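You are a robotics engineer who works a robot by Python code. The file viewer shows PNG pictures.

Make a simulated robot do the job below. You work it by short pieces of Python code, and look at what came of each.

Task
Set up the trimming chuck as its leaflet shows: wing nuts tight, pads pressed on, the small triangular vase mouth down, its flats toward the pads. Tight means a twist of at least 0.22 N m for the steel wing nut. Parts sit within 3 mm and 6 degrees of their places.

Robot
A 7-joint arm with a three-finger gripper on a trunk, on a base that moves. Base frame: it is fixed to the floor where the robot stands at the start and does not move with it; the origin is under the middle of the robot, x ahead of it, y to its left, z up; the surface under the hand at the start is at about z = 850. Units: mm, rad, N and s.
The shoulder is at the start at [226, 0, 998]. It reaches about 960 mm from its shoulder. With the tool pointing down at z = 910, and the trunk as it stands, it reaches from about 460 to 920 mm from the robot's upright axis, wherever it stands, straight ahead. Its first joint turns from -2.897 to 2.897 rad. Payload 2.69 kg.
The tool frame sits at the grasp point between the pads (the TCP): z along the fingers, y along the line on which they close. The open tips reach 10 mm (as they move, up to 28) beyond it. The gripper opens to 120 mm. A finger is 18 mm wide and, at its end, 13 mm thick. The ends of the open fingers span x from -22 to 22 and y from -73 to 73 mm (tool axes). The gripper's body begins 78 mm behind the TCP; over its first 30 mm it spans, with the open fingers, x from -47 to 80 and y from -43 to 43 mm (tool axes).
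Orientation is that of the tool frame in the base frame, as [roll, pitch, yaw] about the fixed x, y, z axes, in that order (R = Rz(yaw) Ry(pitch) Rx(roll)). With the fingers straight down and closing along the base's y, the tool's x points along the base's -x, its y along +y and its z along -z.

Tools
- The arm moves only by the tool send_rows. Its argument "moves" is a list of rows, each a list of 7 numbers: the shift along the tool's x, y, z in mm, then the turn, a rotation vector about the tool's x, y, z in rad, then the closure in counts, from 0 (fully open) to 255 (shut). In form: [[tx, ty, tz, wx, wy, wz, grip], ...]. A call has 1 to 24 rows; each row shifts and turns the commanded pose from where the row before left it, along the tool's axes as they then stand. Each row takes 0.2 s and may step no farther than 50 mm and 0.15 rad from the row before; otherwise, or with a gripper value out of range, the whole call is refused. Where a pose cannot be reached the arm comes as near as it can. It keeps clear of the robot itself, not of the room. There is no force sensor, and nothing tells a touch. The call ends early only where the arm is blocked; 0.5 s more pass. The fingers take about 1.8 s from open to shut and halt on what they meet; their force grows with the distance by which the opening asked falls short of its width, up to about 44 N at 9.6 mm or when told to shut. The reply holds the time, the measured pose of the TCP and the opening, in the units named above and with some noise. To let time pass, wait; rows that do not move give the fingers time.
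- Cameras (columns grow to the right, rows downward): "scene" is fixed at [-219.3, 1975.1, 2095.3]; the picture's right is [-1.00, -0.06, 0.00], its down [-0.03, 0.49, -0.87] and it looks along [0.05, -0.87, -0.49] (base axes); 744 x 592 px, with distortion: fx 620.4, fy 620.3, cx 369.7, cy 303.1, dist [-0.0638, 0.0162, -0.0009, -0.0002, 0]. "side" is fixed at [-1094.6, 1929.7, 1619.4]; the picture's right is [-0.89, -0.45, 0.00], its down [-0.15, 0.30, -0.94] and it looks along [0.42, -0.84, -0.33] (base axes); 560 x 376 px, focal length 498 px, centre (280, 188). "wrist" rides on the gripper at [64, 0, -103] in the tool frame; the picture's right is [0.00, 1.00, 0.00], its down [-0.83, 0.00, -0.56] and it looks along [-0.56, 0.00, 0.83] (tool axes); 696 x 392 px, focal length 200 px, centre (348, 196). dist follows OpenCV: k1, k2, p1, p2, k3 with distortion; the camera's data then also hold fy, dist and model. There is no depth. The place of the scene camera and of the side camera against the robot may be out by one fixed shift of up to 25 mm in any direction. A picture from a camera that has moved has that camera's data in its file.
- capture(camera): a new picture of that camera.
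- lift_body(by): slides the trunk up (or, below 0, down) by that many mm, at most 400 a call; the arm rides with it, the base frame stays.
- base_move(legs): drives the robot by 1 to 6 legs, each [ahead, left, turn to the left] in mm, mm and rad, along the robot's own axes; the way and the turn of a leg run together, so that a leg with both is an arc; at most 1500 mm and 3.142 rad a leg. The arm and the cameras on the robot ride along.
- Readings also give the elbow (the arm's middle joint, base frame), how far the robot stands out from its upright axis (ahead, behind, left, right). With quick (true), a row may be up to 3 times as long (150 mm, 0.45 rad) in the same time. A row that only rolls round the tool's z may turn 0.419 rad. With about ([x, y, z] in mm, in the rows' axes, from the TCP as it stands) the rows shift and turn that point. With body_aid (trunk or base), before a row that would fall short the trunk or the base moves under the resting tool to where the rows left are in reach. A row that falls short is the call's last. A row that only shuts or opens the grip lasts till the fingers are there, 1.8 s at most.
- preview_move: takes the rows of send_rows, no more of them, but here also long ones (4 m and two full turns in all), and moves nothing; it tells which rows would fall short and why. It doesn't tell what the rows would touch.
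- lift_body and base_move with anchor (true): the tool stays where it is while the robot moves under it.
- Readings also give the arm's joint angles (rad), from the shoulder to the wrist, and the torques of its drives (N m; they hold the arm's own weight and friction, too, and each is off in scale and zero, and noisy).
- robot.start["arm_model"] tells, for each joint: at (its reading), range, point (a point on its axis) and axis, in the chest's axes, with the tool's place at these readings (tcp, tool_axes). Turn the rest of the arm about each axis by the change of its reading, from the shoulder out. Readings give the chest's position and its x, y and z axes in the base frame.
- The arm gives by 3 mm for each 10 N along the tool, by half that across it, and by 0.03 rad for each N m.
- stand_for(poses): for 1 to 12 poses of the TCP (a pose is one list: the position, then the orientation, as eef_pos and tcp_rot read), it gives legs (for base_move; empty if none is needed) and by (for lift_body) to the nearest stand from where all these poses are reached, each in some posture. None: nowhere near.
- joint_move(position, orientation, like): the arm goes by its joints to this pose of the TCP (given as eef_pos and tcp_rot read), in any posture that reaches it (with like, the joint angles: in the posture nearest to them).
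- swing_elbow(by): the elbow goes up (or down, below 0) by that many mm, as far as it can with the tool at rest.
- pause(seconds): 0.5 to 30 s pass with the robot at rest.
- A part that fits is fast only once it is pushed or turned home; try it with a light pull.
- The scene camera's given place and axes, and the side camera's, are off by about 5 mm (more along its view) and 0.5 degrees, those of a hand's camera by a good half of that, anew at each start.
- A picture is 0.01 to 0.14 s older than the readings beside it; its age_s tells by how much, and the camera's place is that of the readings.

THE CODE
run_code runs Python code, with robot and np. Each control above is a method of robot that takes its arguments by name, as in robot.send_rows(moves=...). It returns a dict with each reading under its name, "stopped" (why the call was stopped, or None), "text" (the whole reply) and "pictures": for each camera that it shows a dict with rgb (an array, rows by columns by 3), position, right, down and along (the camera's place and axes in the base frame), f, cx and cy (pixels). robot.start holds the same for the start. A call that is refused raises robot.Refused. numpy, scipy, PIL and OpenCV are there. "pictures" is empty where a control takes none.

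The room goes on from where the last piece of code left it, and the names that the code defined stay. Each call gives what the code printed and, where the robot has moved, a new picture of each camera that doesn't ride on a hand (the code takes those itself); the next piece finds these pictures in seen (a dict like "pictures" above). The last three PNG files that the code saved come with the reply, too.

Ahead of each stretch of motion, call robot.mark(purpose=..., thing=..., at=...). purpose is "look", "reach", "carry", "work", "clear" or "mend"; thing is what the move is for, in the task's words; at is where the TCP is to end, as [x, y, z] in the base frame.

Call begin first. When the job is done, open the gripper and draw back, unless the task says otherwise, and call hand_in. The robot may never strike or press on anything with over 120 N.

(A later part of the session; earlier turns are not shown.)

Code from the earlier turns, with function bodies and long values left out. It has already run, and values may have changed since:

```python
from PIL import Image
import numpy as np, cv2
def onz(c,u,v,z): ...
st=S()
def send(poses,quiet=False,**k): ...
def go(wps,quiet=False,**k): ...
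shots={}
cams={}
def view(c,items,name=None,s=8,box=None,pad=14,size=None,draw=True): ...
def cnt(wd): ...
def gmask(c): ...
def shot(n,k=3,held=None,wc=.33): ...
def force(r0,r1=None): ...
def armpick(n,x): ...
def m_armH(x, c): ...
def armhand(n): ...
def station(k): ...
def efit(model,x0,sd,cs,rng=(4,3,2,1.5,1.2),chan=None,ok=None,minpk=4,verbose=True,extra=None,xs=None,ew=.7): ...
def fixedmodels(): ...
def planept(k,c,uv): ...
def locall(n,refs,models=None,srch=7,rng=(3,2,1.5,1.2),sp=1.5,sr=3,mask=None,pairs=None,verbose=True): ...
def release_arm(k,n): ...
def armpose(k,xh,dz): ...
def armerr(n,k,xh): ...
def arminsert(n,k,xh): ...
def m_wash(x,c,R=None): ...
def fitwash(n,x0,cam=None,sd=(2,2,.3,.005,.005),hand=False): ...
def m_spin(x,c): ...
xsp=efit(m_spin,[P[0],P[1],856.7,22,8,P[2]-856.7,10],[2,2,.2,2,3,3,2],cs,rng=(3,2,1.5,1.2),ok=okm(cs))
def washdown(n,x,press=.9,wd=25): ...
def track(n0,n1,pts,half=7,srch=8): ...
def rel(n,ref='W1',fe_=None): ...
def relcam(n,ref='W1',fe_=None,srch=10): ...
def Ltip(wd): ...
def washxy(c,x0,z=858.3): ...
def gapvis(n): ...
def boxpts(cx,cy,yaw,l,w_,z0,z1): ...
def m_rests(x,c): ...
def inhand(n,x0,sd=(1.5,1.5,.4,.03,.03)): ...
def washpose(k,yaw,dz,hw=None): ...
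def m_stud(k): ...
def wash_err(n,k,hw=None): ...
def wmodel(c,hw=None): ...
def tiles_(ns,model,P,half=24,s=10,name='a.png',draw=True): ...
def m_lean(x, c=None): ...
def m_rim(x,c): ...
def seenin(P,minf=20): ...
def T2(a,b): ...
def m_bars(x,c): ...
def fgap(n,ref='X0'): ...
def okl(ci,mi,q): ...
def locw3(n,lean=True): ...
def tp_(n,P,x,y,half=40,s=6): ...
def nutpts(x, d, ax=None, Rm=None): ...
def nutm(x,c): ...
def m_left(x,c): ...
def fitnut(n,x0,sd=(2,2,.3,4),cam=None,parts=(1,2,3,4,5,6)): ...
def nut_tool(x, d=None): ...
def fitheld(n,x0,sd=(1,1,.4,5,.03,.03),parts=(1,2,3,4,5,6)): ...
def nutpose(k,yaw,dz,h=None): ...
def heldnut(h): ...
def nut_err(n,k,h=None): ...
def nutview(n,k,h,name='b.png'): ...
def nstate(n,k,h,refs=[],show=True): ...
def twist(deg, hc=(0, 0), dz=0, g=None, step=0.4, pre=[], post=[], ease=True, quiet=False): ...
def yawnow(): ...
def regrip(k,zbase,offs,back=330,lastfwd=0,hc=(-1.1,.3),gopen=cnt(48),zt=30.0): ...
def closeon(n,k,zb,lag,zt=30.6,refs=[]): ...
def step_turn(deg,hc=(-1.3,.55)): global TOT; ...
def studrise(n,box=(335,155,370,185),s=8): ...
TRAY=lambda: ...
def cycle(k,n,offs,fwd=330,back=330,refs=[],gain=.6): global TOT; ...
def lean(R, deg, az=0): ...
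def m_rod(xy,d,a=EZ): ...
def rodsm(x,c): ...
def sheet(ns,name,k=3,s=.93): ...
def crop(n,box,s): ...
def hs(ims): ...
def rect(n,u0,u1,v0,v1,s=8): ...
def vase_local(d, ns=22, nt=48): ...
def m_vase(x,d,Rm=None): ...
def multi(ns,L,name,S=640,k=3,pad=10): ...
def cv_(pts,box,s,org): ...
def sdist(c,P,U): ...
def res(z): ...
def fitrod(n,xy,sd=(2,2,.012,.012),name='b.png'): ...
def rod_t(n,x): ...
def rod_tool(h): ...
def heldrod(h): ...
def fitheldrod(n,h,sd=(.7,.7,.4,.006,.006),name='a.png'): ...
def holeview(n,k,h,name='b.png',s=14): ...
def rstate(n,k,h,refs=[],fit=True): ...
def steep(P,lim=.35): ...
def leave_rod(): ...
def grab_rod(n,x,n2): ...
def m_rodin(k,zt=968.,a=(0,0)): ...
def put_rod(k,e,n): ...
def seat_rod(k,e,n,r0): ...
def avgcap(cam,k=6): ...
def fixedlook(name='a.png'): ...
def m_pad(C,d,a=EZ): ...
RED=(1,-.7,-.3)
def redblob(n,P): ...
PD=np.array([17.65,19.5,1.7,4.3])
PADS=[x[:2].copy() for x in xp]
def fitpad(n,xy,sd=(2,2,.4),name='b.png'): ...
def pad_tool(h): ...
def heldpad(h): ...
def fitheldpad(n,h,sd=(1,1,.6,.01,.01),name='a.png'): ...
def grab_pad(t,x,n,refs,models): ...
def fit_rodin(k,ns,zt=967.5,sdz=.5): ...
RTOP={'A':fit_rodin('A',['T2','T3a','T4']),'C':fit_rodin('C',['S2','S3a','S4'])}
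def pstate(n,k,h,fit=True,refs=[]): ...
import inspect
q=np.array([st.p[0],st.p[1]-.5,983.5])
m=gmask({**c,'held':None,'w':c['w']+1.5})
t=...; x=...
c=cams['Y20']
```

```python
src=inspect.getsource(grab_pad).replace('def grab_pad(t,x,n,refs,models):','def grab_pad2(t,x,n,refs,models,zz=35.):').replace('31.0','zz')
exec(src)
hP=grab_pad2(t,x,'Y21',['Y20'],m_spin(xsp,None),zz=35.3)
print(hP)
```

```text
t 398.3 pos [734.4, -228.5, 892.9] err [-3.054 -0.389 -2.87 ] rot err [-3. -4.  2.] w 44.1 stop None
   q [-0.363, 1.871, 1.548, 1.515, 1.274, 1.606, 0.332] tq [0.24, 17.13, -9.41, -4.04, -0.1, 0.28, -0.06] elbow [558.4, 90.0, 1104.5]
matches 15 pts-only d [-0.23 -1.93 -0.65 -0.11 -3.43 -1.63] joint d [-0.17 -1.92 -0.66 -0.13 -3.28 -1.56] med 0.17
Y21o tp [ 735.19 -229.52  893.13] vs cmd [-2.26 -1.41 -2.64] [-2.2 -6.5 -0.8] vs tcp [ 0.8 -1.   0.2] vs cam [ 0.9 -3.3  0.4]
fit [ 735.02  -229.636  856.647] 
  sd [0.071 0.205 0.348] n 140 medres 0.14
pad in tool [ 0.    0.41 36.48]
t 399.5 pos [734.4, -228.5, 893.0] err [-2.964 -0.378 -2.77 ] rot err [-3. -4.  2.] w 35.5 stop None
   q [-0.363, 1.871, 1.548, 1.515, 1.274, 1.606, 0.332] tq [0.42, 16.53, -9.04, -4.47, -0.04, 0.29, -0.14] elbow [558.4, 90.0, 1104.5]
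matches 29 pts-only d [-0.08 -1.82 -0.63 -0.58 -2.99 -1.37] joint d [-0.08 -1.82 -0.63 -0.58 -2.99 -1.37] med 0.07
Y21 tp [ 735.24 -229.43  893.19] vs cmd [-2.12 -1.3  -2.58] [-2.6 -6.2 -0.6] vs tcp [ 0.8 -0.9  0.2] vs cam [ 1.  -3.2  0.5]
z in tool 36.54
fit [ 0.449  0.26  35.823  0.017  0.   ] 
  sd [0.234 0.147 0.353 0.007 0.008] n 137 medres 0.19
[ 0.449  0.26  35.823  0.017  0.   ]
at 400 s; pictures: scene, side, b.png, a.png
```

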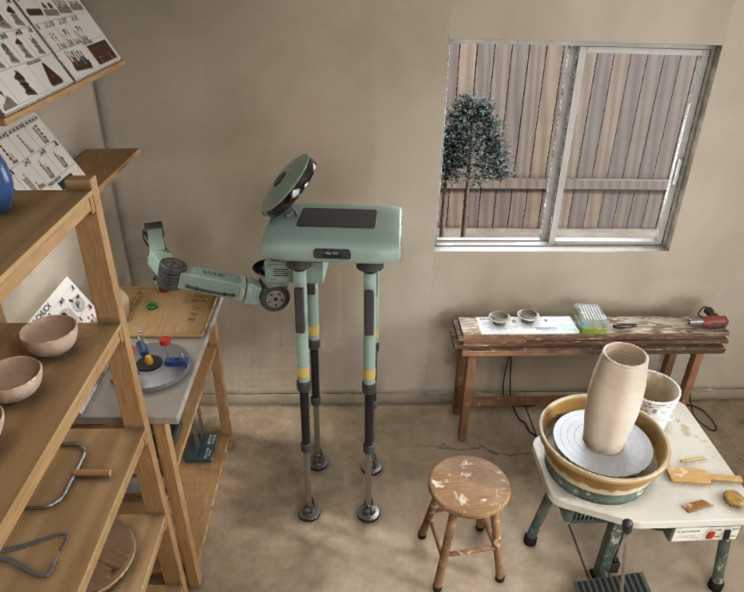

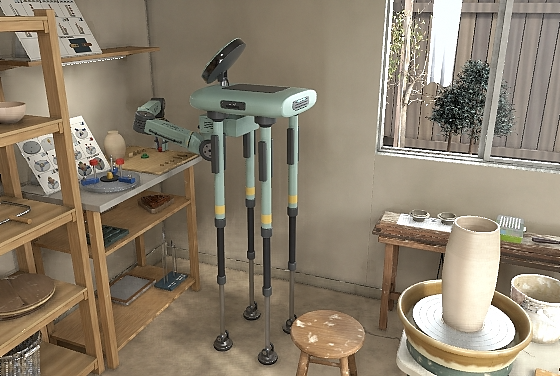

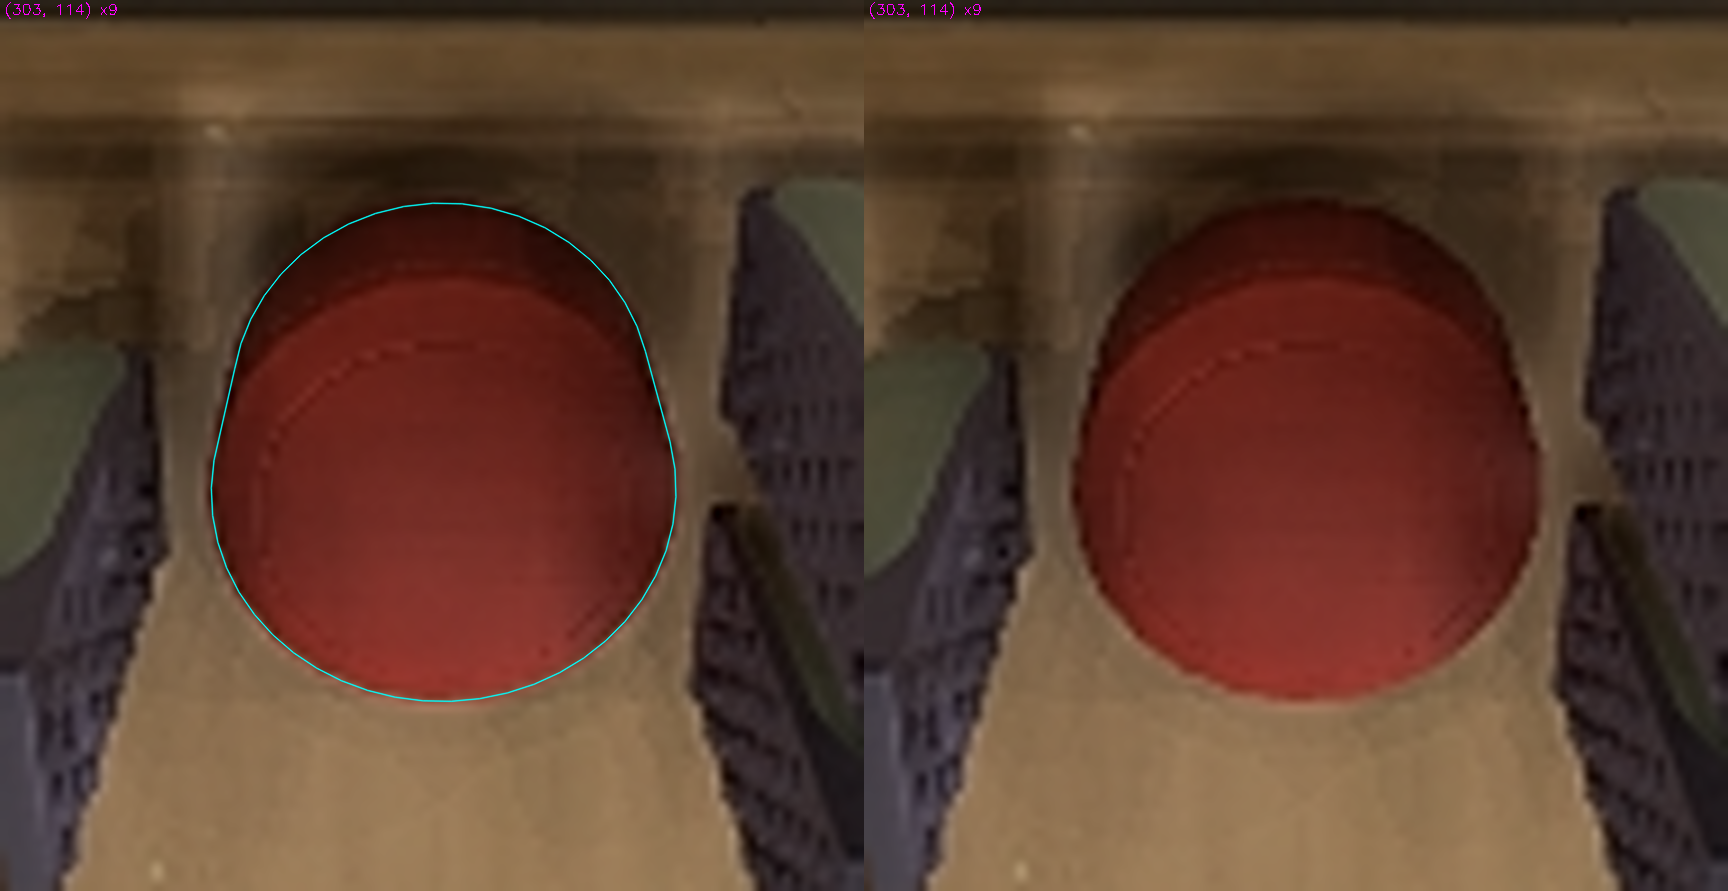

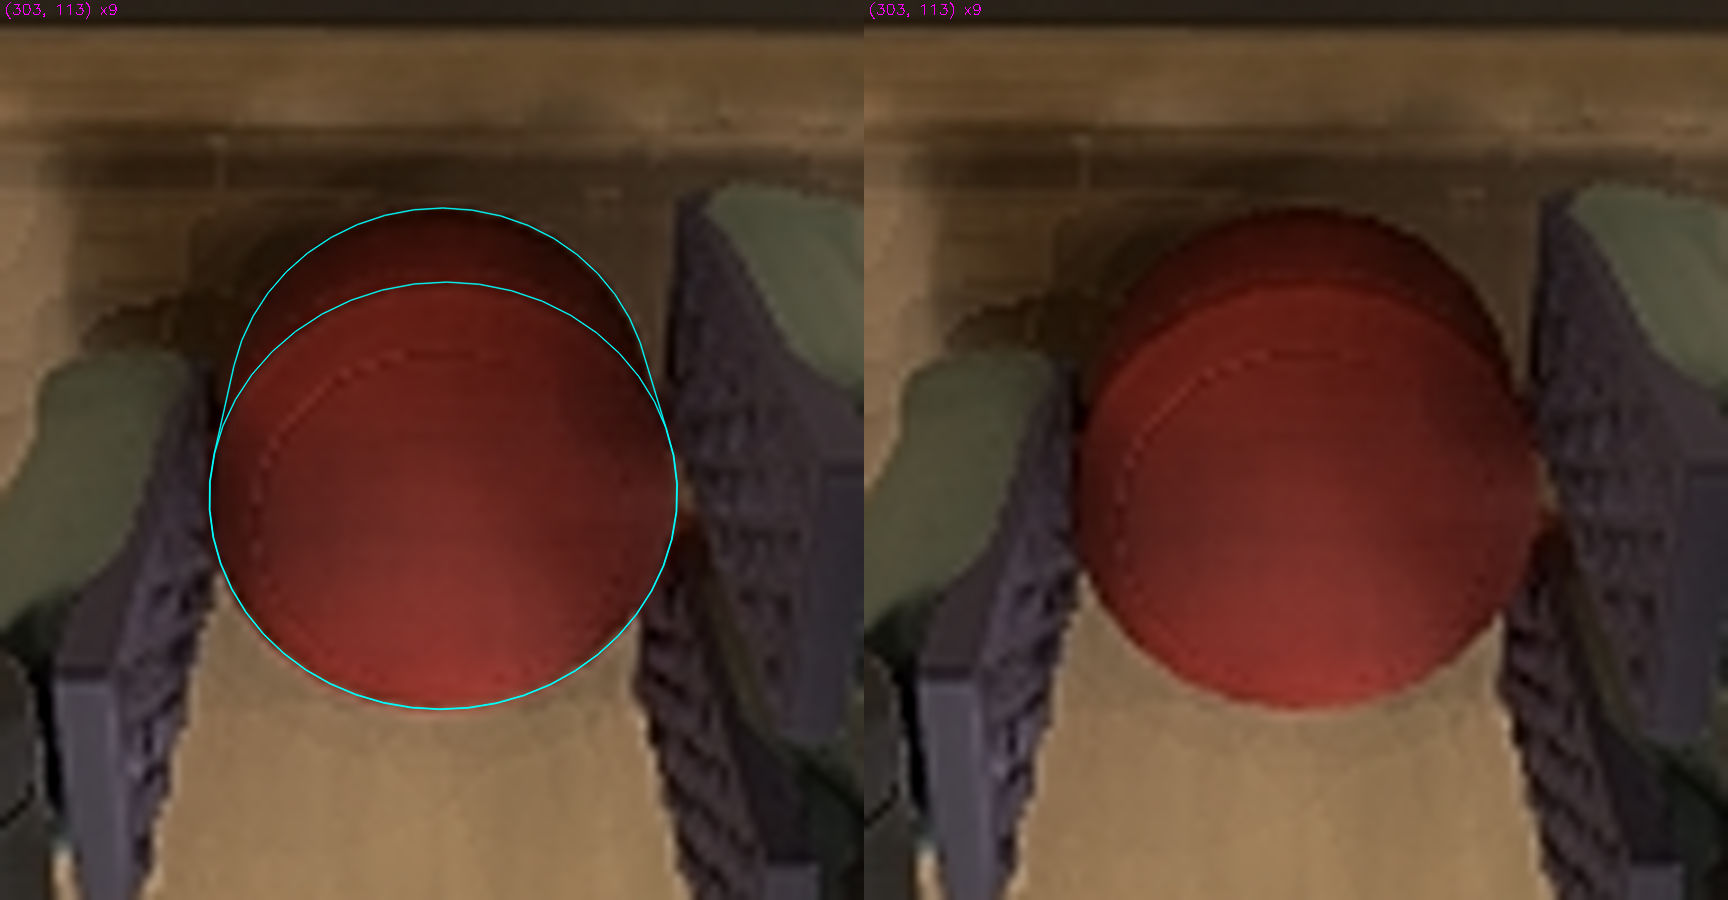

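```python
hP=np.array([.5,.2,35.9,0,0])
tg=RTOP['B']+[0,0,6.5]-st.R@hP[:3]-[0.,-1.2,-2.]
robot.mark(purpose='carry',thing='pad',at=list((tg-[0,0,20]).round(1)))
p=st.p.copy()
go([([p[0],p[1],940],None,None),([685,40,1015],None,None),([tg[0],tg[1],1026],None,None),(tg,None,None)],step=45,blend=20)
hP,e=pstate('Y22','B',hP)
Image.fromarray(shots['Y22']['rgb']).resize((1392,784),Image.BICUBIC).save('a.png')
```

```text
t 402.7 pos [636.7, 247.1, 1009.1] err [-0.679 -3.532 -2.402] rot err [-3. -4.  0.] w 35.5 stop None
   q [-1.436, 1.902, 1.222, 1.651, 1.194, 1.868, 1.162] tq [-0.26, 14.03, -9.49, -4.71, -0.04, 0.18, -0.12] elbow [303.6, 327.6, 1125.2]
fit [ 0.621  0.299 35.722  0.003  0.001] 
  sd [0.114 0.091 0.229 0.004 0.004] n 154 medres 0.16
pad base rel rod top [ 0.48 -1.89  5.76] tool [ 1.94 -0.35 -5.75] lean [-2.7  2. ] true-cmd [ 0.48 -2.89 -2.92]
at 403 s; pictures: scene, side, b.png, a.png
```

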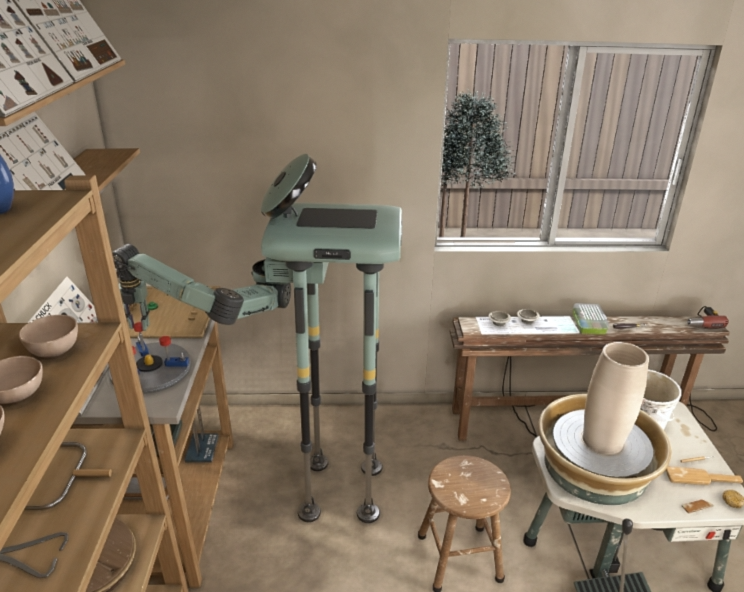

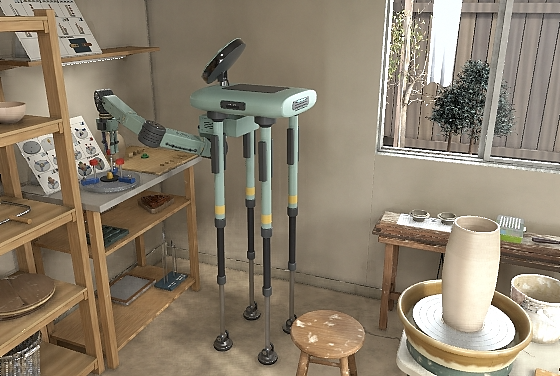

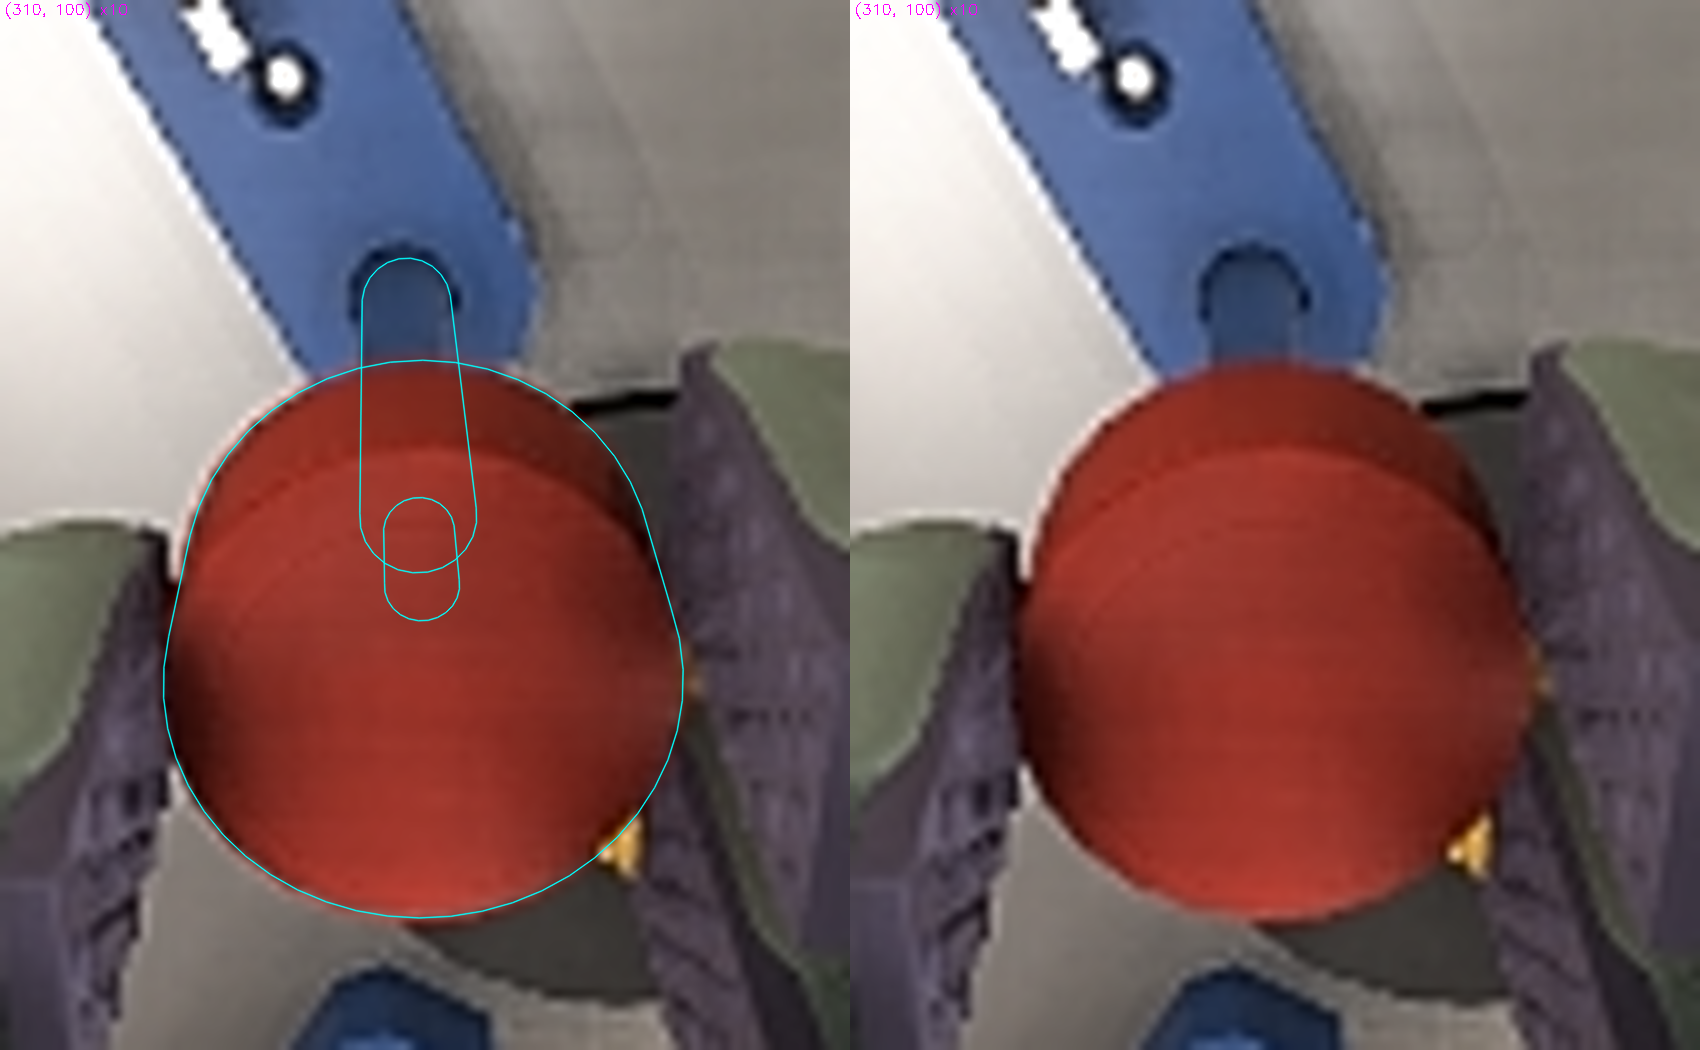

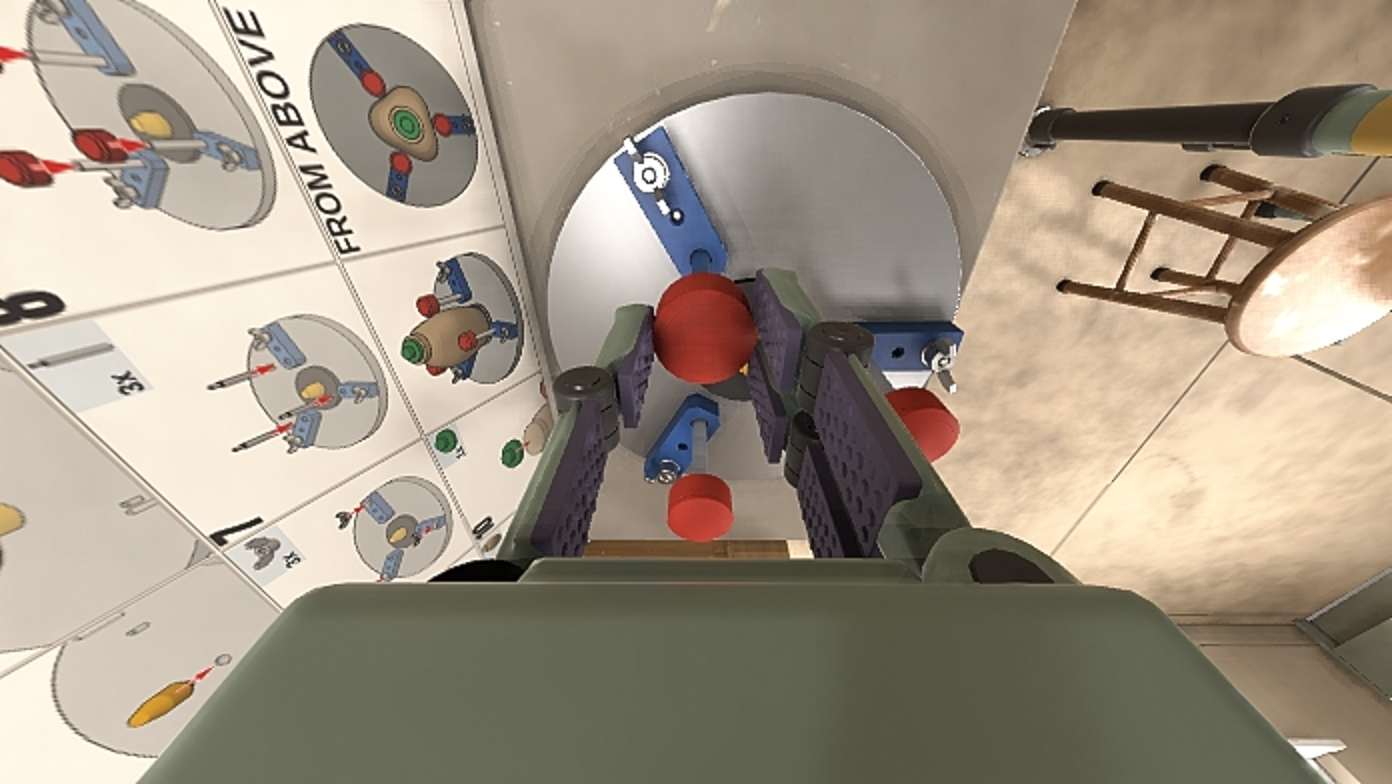

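```python
go([(st.p-e*[.7,.7,0]-[0,0,e[2]-1.8],None,None)],step=5)
r0=st.last
hP,e=pstate('Y23','B',hP)
```

```text
t 403.3 pos [637.0, 250.2, 1006.1] err [-0.041 -1.758 -1.442] rot err [-3. -4.  2.] w 35.5 stop None
   q [-1.44, 1.897, 1.225, 1.656, 1.201, 1.864, 1.162] tq [0.77, 14.25, -8.81, -4.52, -0.04, 0.23, -0.15] elbow [302.5, 330.9, 1121.4]
fit [ 0.625  0.346 35.632  0.005  0.001] 
  sd [0.114 0.09  0.224 0.004 0.004] n 150 medres 0.13
pad base rel rod top [ 0.61 -0.24  2.02] tool [ 0.29 -0.59 -2.02] lean [-3.5  2.3] true-cmd [ 0.95 -2.55 -2.79]
at 403 s; pictures: scene, side, a.png, b.png
```

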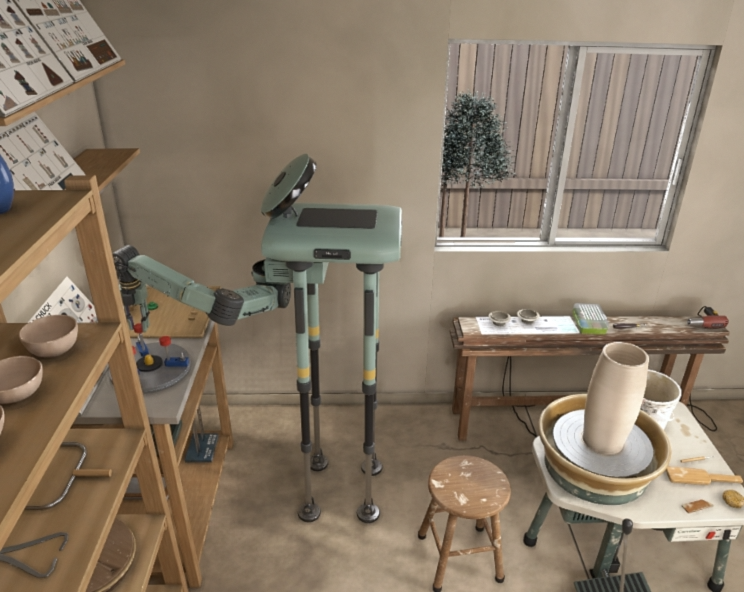

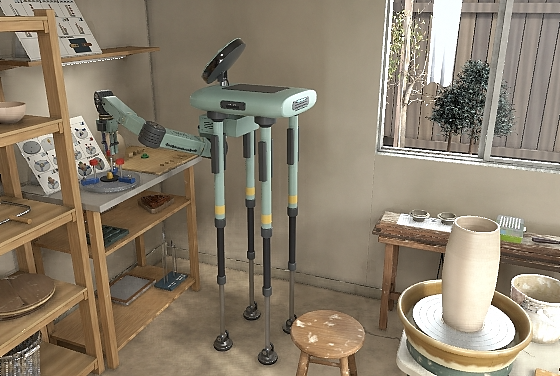

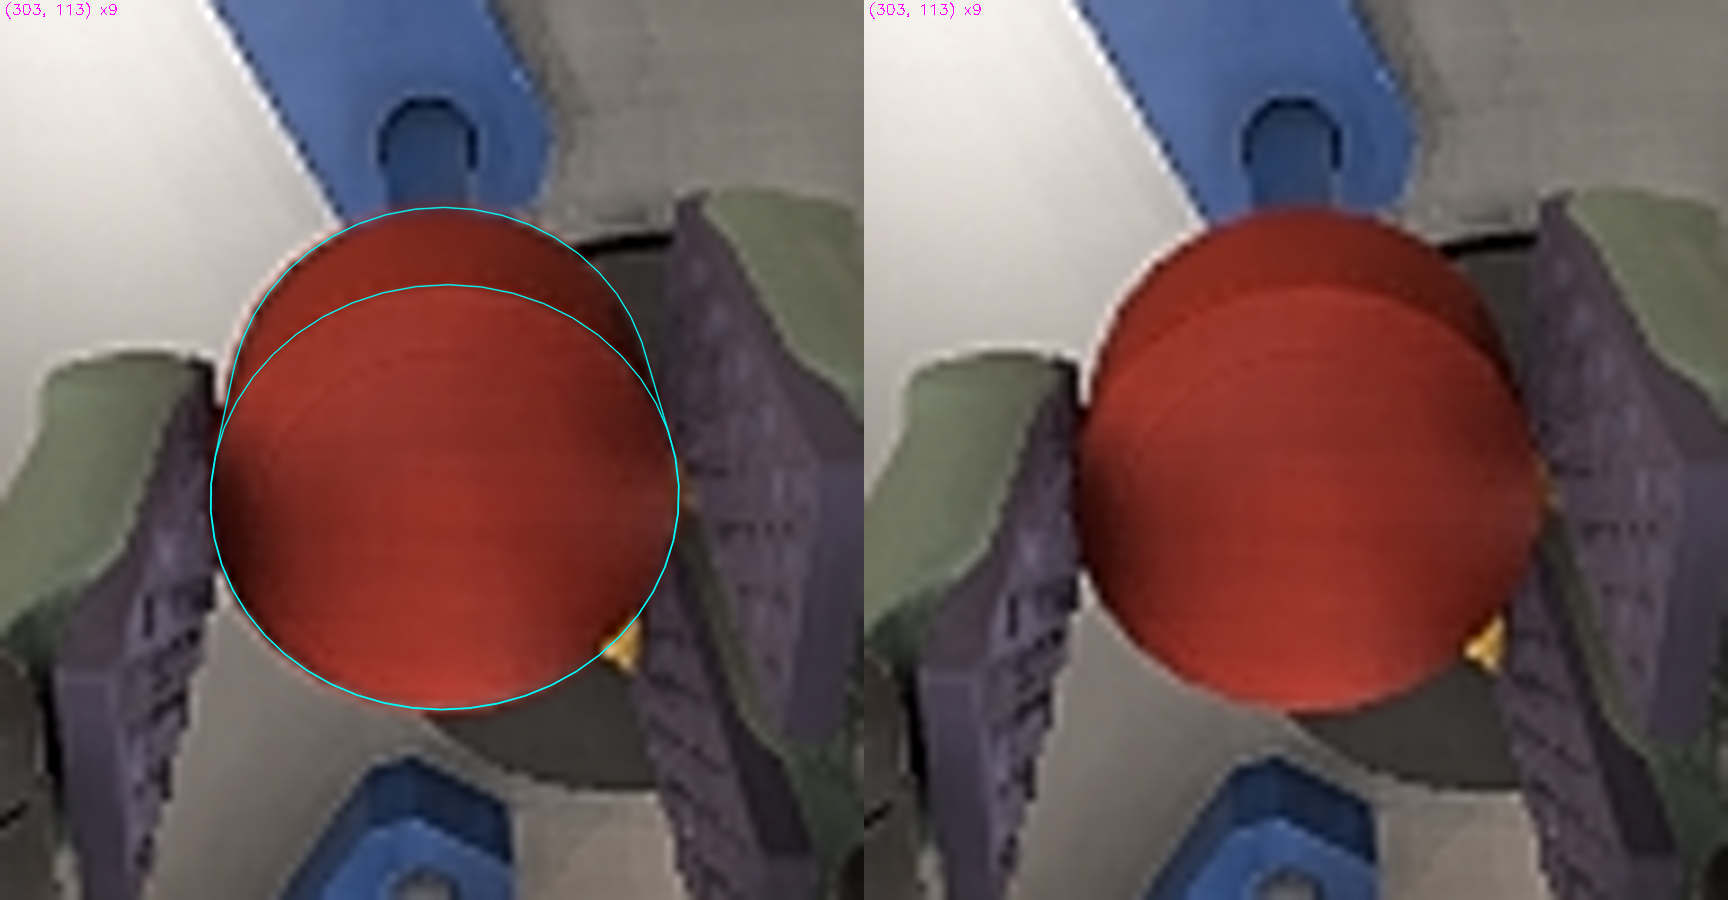

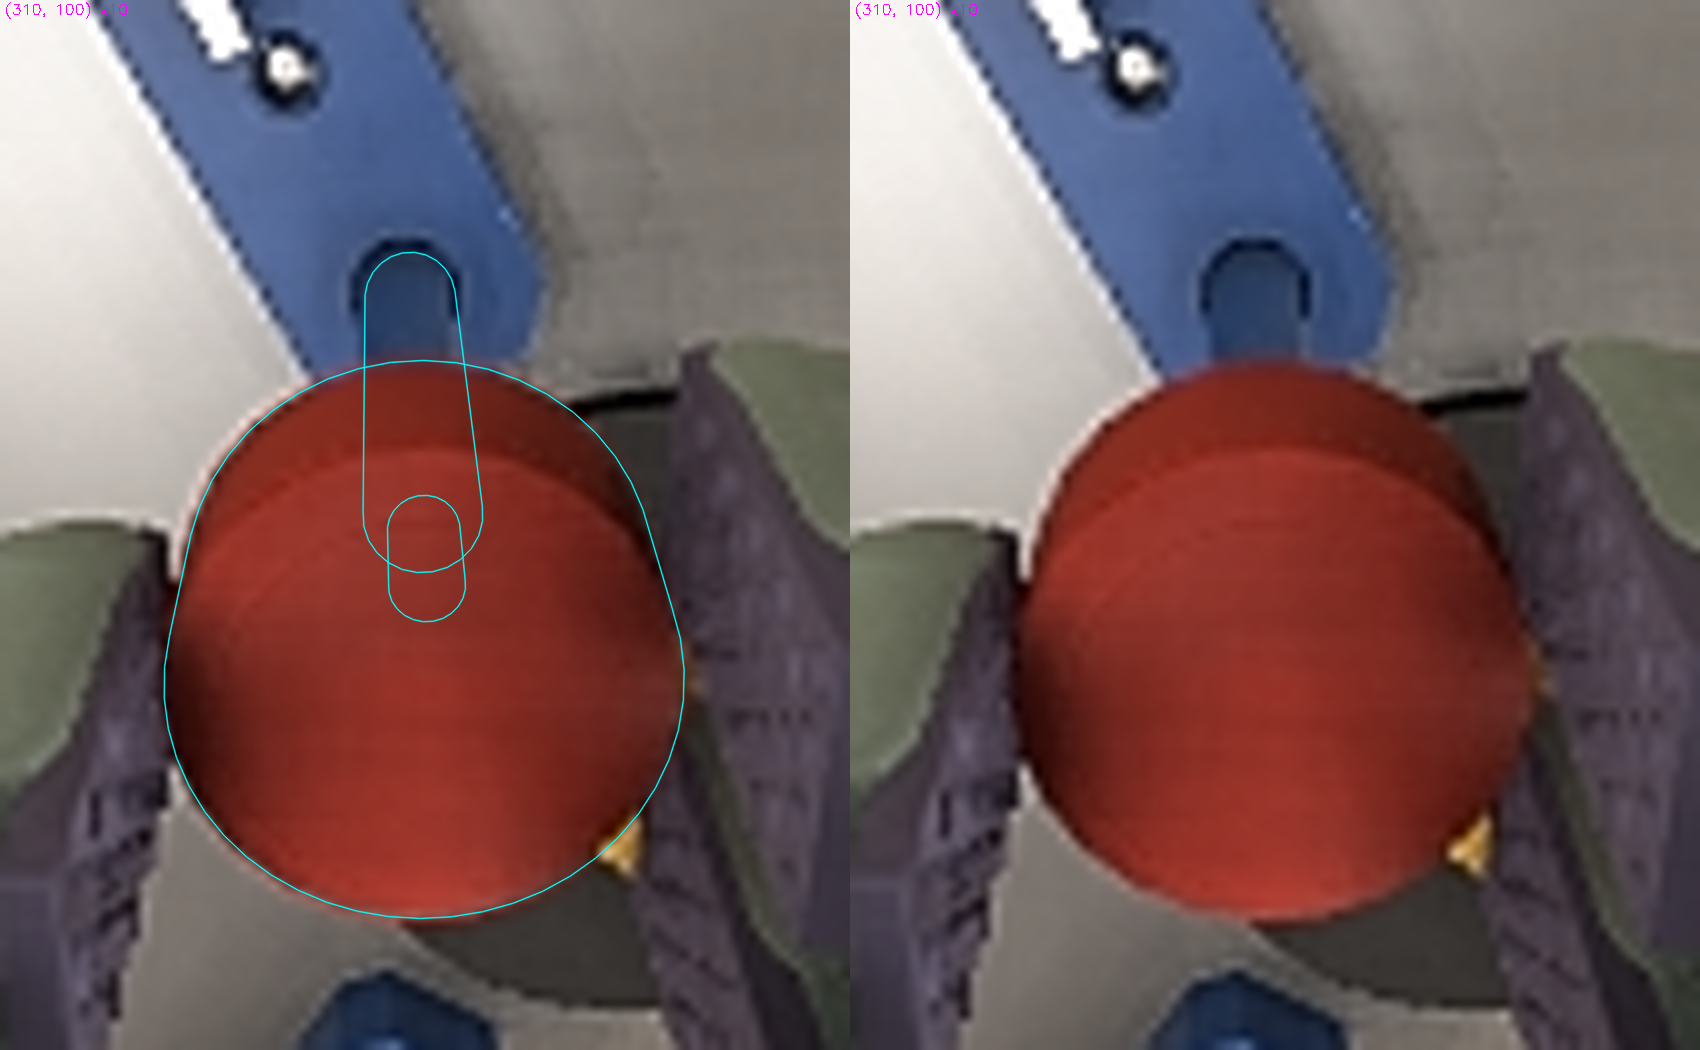

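```python
import io,contextlib
def pdepth(n,h,ref):
    with contextlib.redirect_stdout(io.StringIO()):
        c=shot(n,held=heldpad(h));locall(n,[ref],verbose=False)
        h2=fitheldpad(n,h,sd=(1,1,3,.003,.003));F=force(r0)
    b=c['tp']+c['tR']@h2[:3]
    print(n,'cmd',st.p[2].round(1),'tcp',shots[n]['tcp'][2].round(1),'true',c['tp'].round(2),'hz',h2[2].round(2),'base',b.round(2),'F',F.round(1));return h2,b,F
hP[3:]=0
go([(st.p-[0,0,10],None,None)],step=4,quiet=True)
h2,b,F=pdepth('Y24',hP,'Y23')
if F[2]<6 and b[2]<961:
    robot.mark(purpose='work',thing='pad',at=[float(st.p[0]),float(st.p[1]),990.])
    for i,dz in enumerate([3,2.5,2.5,3,4,5]):
        send([(st.p-[0,0,dz],st.R,st.g)],quiet=True)
        h2,b,F=pdepth(f'Y25{i}',np.r_[h2[:3],0,0],'Y24')
```

```text
Y24 cmd 997.5 tcp 995.3 true [637.68 250.35 995.05] hz 35.45 base [637.55 249.49 959.6 ] F [ 0.2 -0.3 -0.5]
Y250 cmd 994.5 tcp 994.6 true [637.95 250.16 992.66] hz 35.4 base [637.78 249.26 957.26] F [ 0.   0.1 -0.6]
Y251 cmd 992.0 tcp 991.4 true [637.78 249.7  990.97] hz 35.48 base [637.67 248.84 955.5 ] F [ 0.7 -0.6  2.3]
Y252 cmd 989.5 tcp 991.3 true [637.7  249.59 990.67] hz 35.39 base [637.63 248.67 955.28] F [ 0.5 -0.9  9.7]
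Y253 cmd 986.5 tcp 991.3 true [637.39 249.99 990.63] hz 35.34 base [637.45 248.97 955.29] F [ 1.5 -1.3 13.6]
Y254 cmd 982.5 tcp 991.0 true [636.71 249.87 990.6 ] hz 35.4 base [636.91 248.91 955.2 ] F [ 0.8 -0.8 26.9]
Y255 cmd 977.5 tcp 986.6 true [637.15 250.73 987.61] hz 32.68 base [637.44 249.87 954.94] F [ 0.3 -0.7 29.9]
at 408 s; pictures: scene, side, a.png
```

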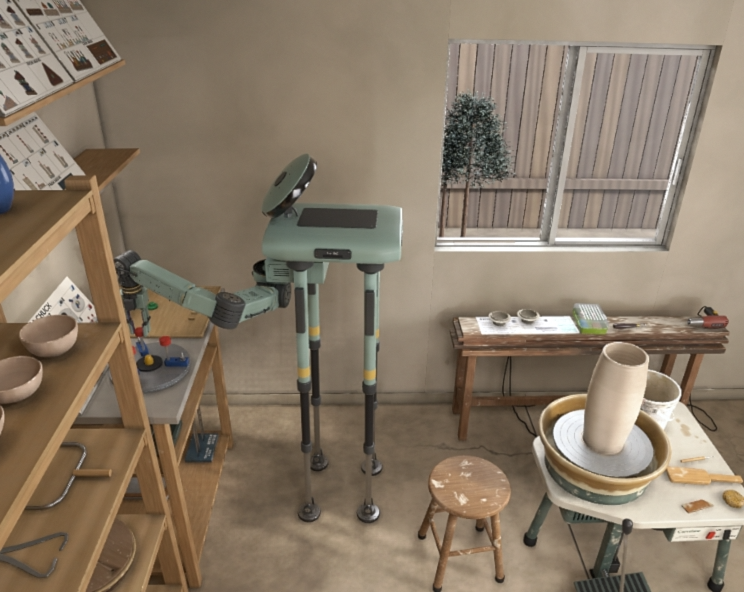

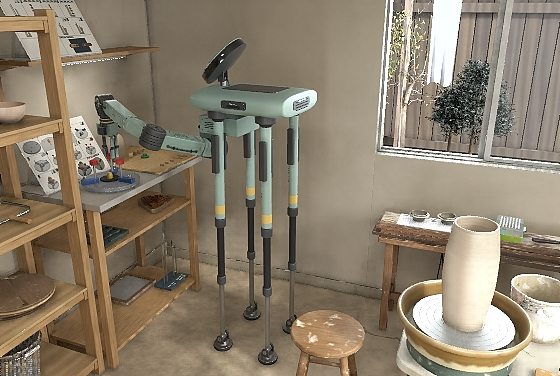

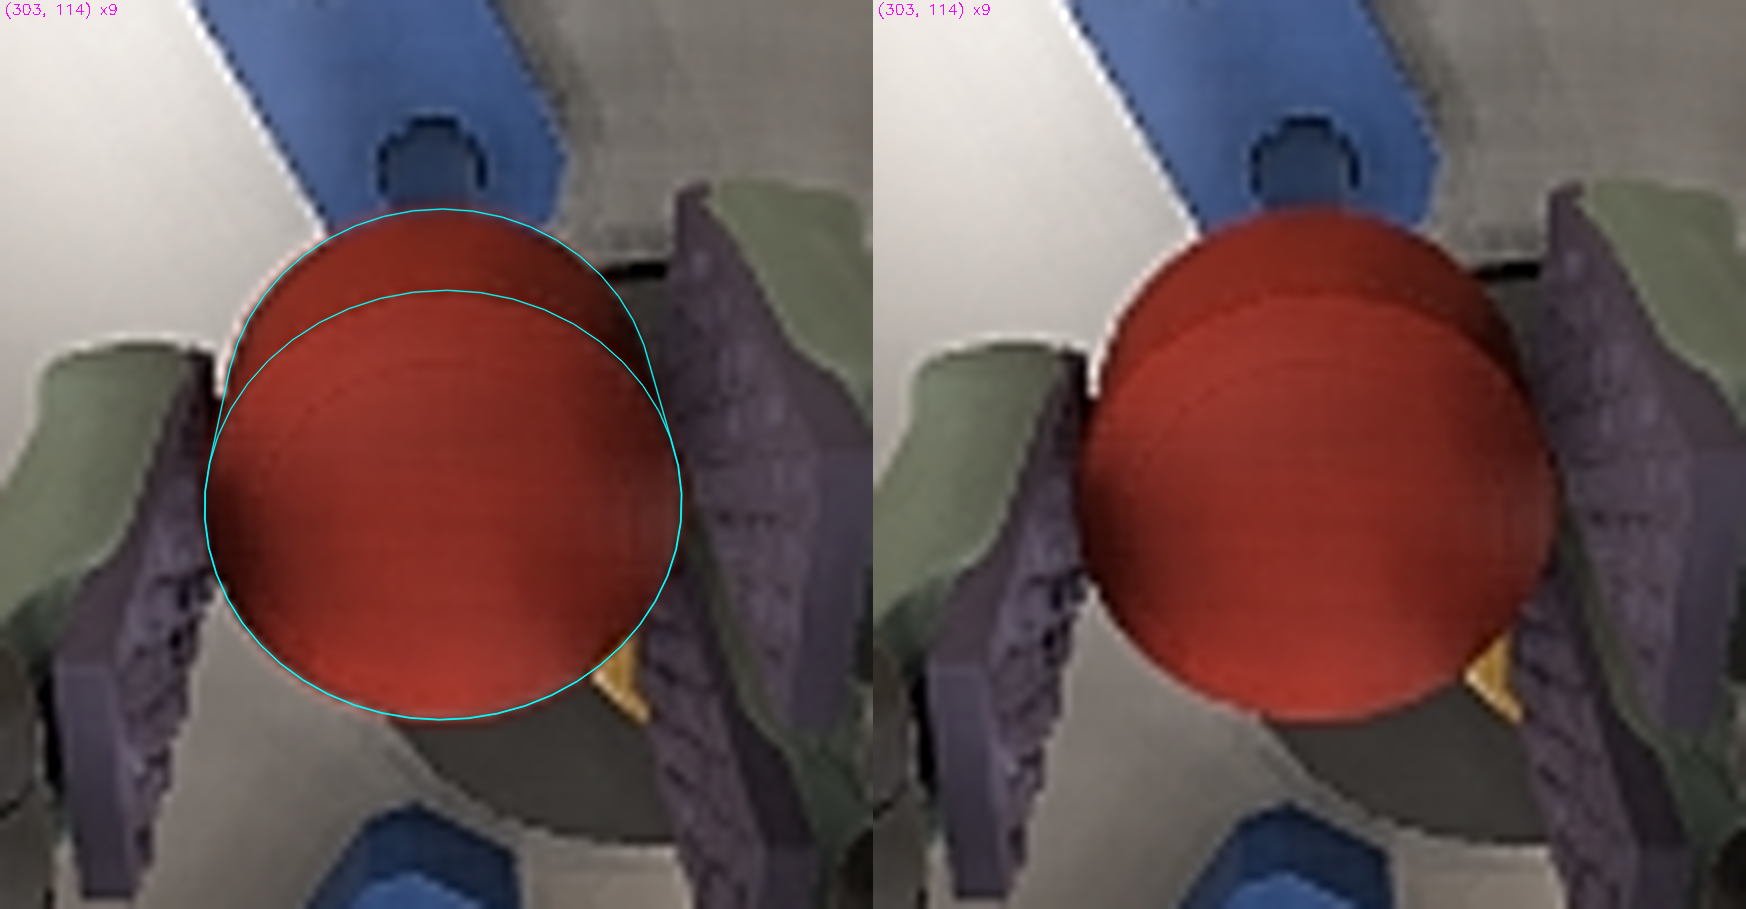

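```python
def fitpad_multi(x0,ns,sd=(2,2,3),show=None):
    cs=[cams[n] for n in ns];mk=[gmask({**c,'w':c['w']+2}) for c in cs]
    x=efit(lambda x,c:m_pad(x,PD),x0,sd,cs,rng=(3,2,1.5,1.2),chan=RED,minpk=6,ok=lambda ci,mi,q:mk[ci][int(q[1]),int(q[0])]>0)
    if show:
        ims=[view(c,m_pad(x,PD),size=480,pad=14) for c in cs][:8]
        ims=[cv2.resize(i,(480,480)) for i in ims]
        while len(ims)%4: ims.append(np.zeros_like(ims[0]))
        Image.fromarray(np.vstack([np.hstack(ims[i:i+4]) for i in range(0,len(ims),4)])).save(show)
    return x
xa=fitpad_multi([533.3,298.6,954.3],['W21','X22','X24','X27','Y22','Y24','Y254'],show='a.png')
for ns in (['W21'],['X22','X24','X27'],['Y22','Y24','Y254']): fitpad_multi([533.3,298.6,954.3],ns)
print('C')
xc=fitpad_multi([628.5,363.7,954.8],['X27','Y22','Y24','Y254'],show='b.png')
for ns in (['X27'],['Y22','Y24','Y254']): fitpad_multi([628.5,363.7,954.8],ns)
```

```text
fit [533.285 298.279 954.674] 
  sd [0.048 0.02  0.061] n 1004 medres 0.18
fit [533.138 298.634 954.097] 
  sd [0.061 0.141 0.274] n 177 medres 0.14
fit [533.431 298.269 954.834] 
  sd [0.081 0.022 0.099] n 826 medres 0.18
fit [533.3 298.6 954.3] 
  sd [2. 2. 3.] n 0 medres nan
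C
fit [628.566 363.708 955.04 ] 
  sd [0.043 0.11  0.151] n 453 medres 0.11
fit [628.567 363.654 955.133] 
  sd [0.057 0.135 0.253] n 182 medres 0.12
fit [628.569 363.608 955.093] 
  sd [0.076 0.488 0.433] n 273 medres 0.1
at 408 s; pictures: a.png, b.png
```

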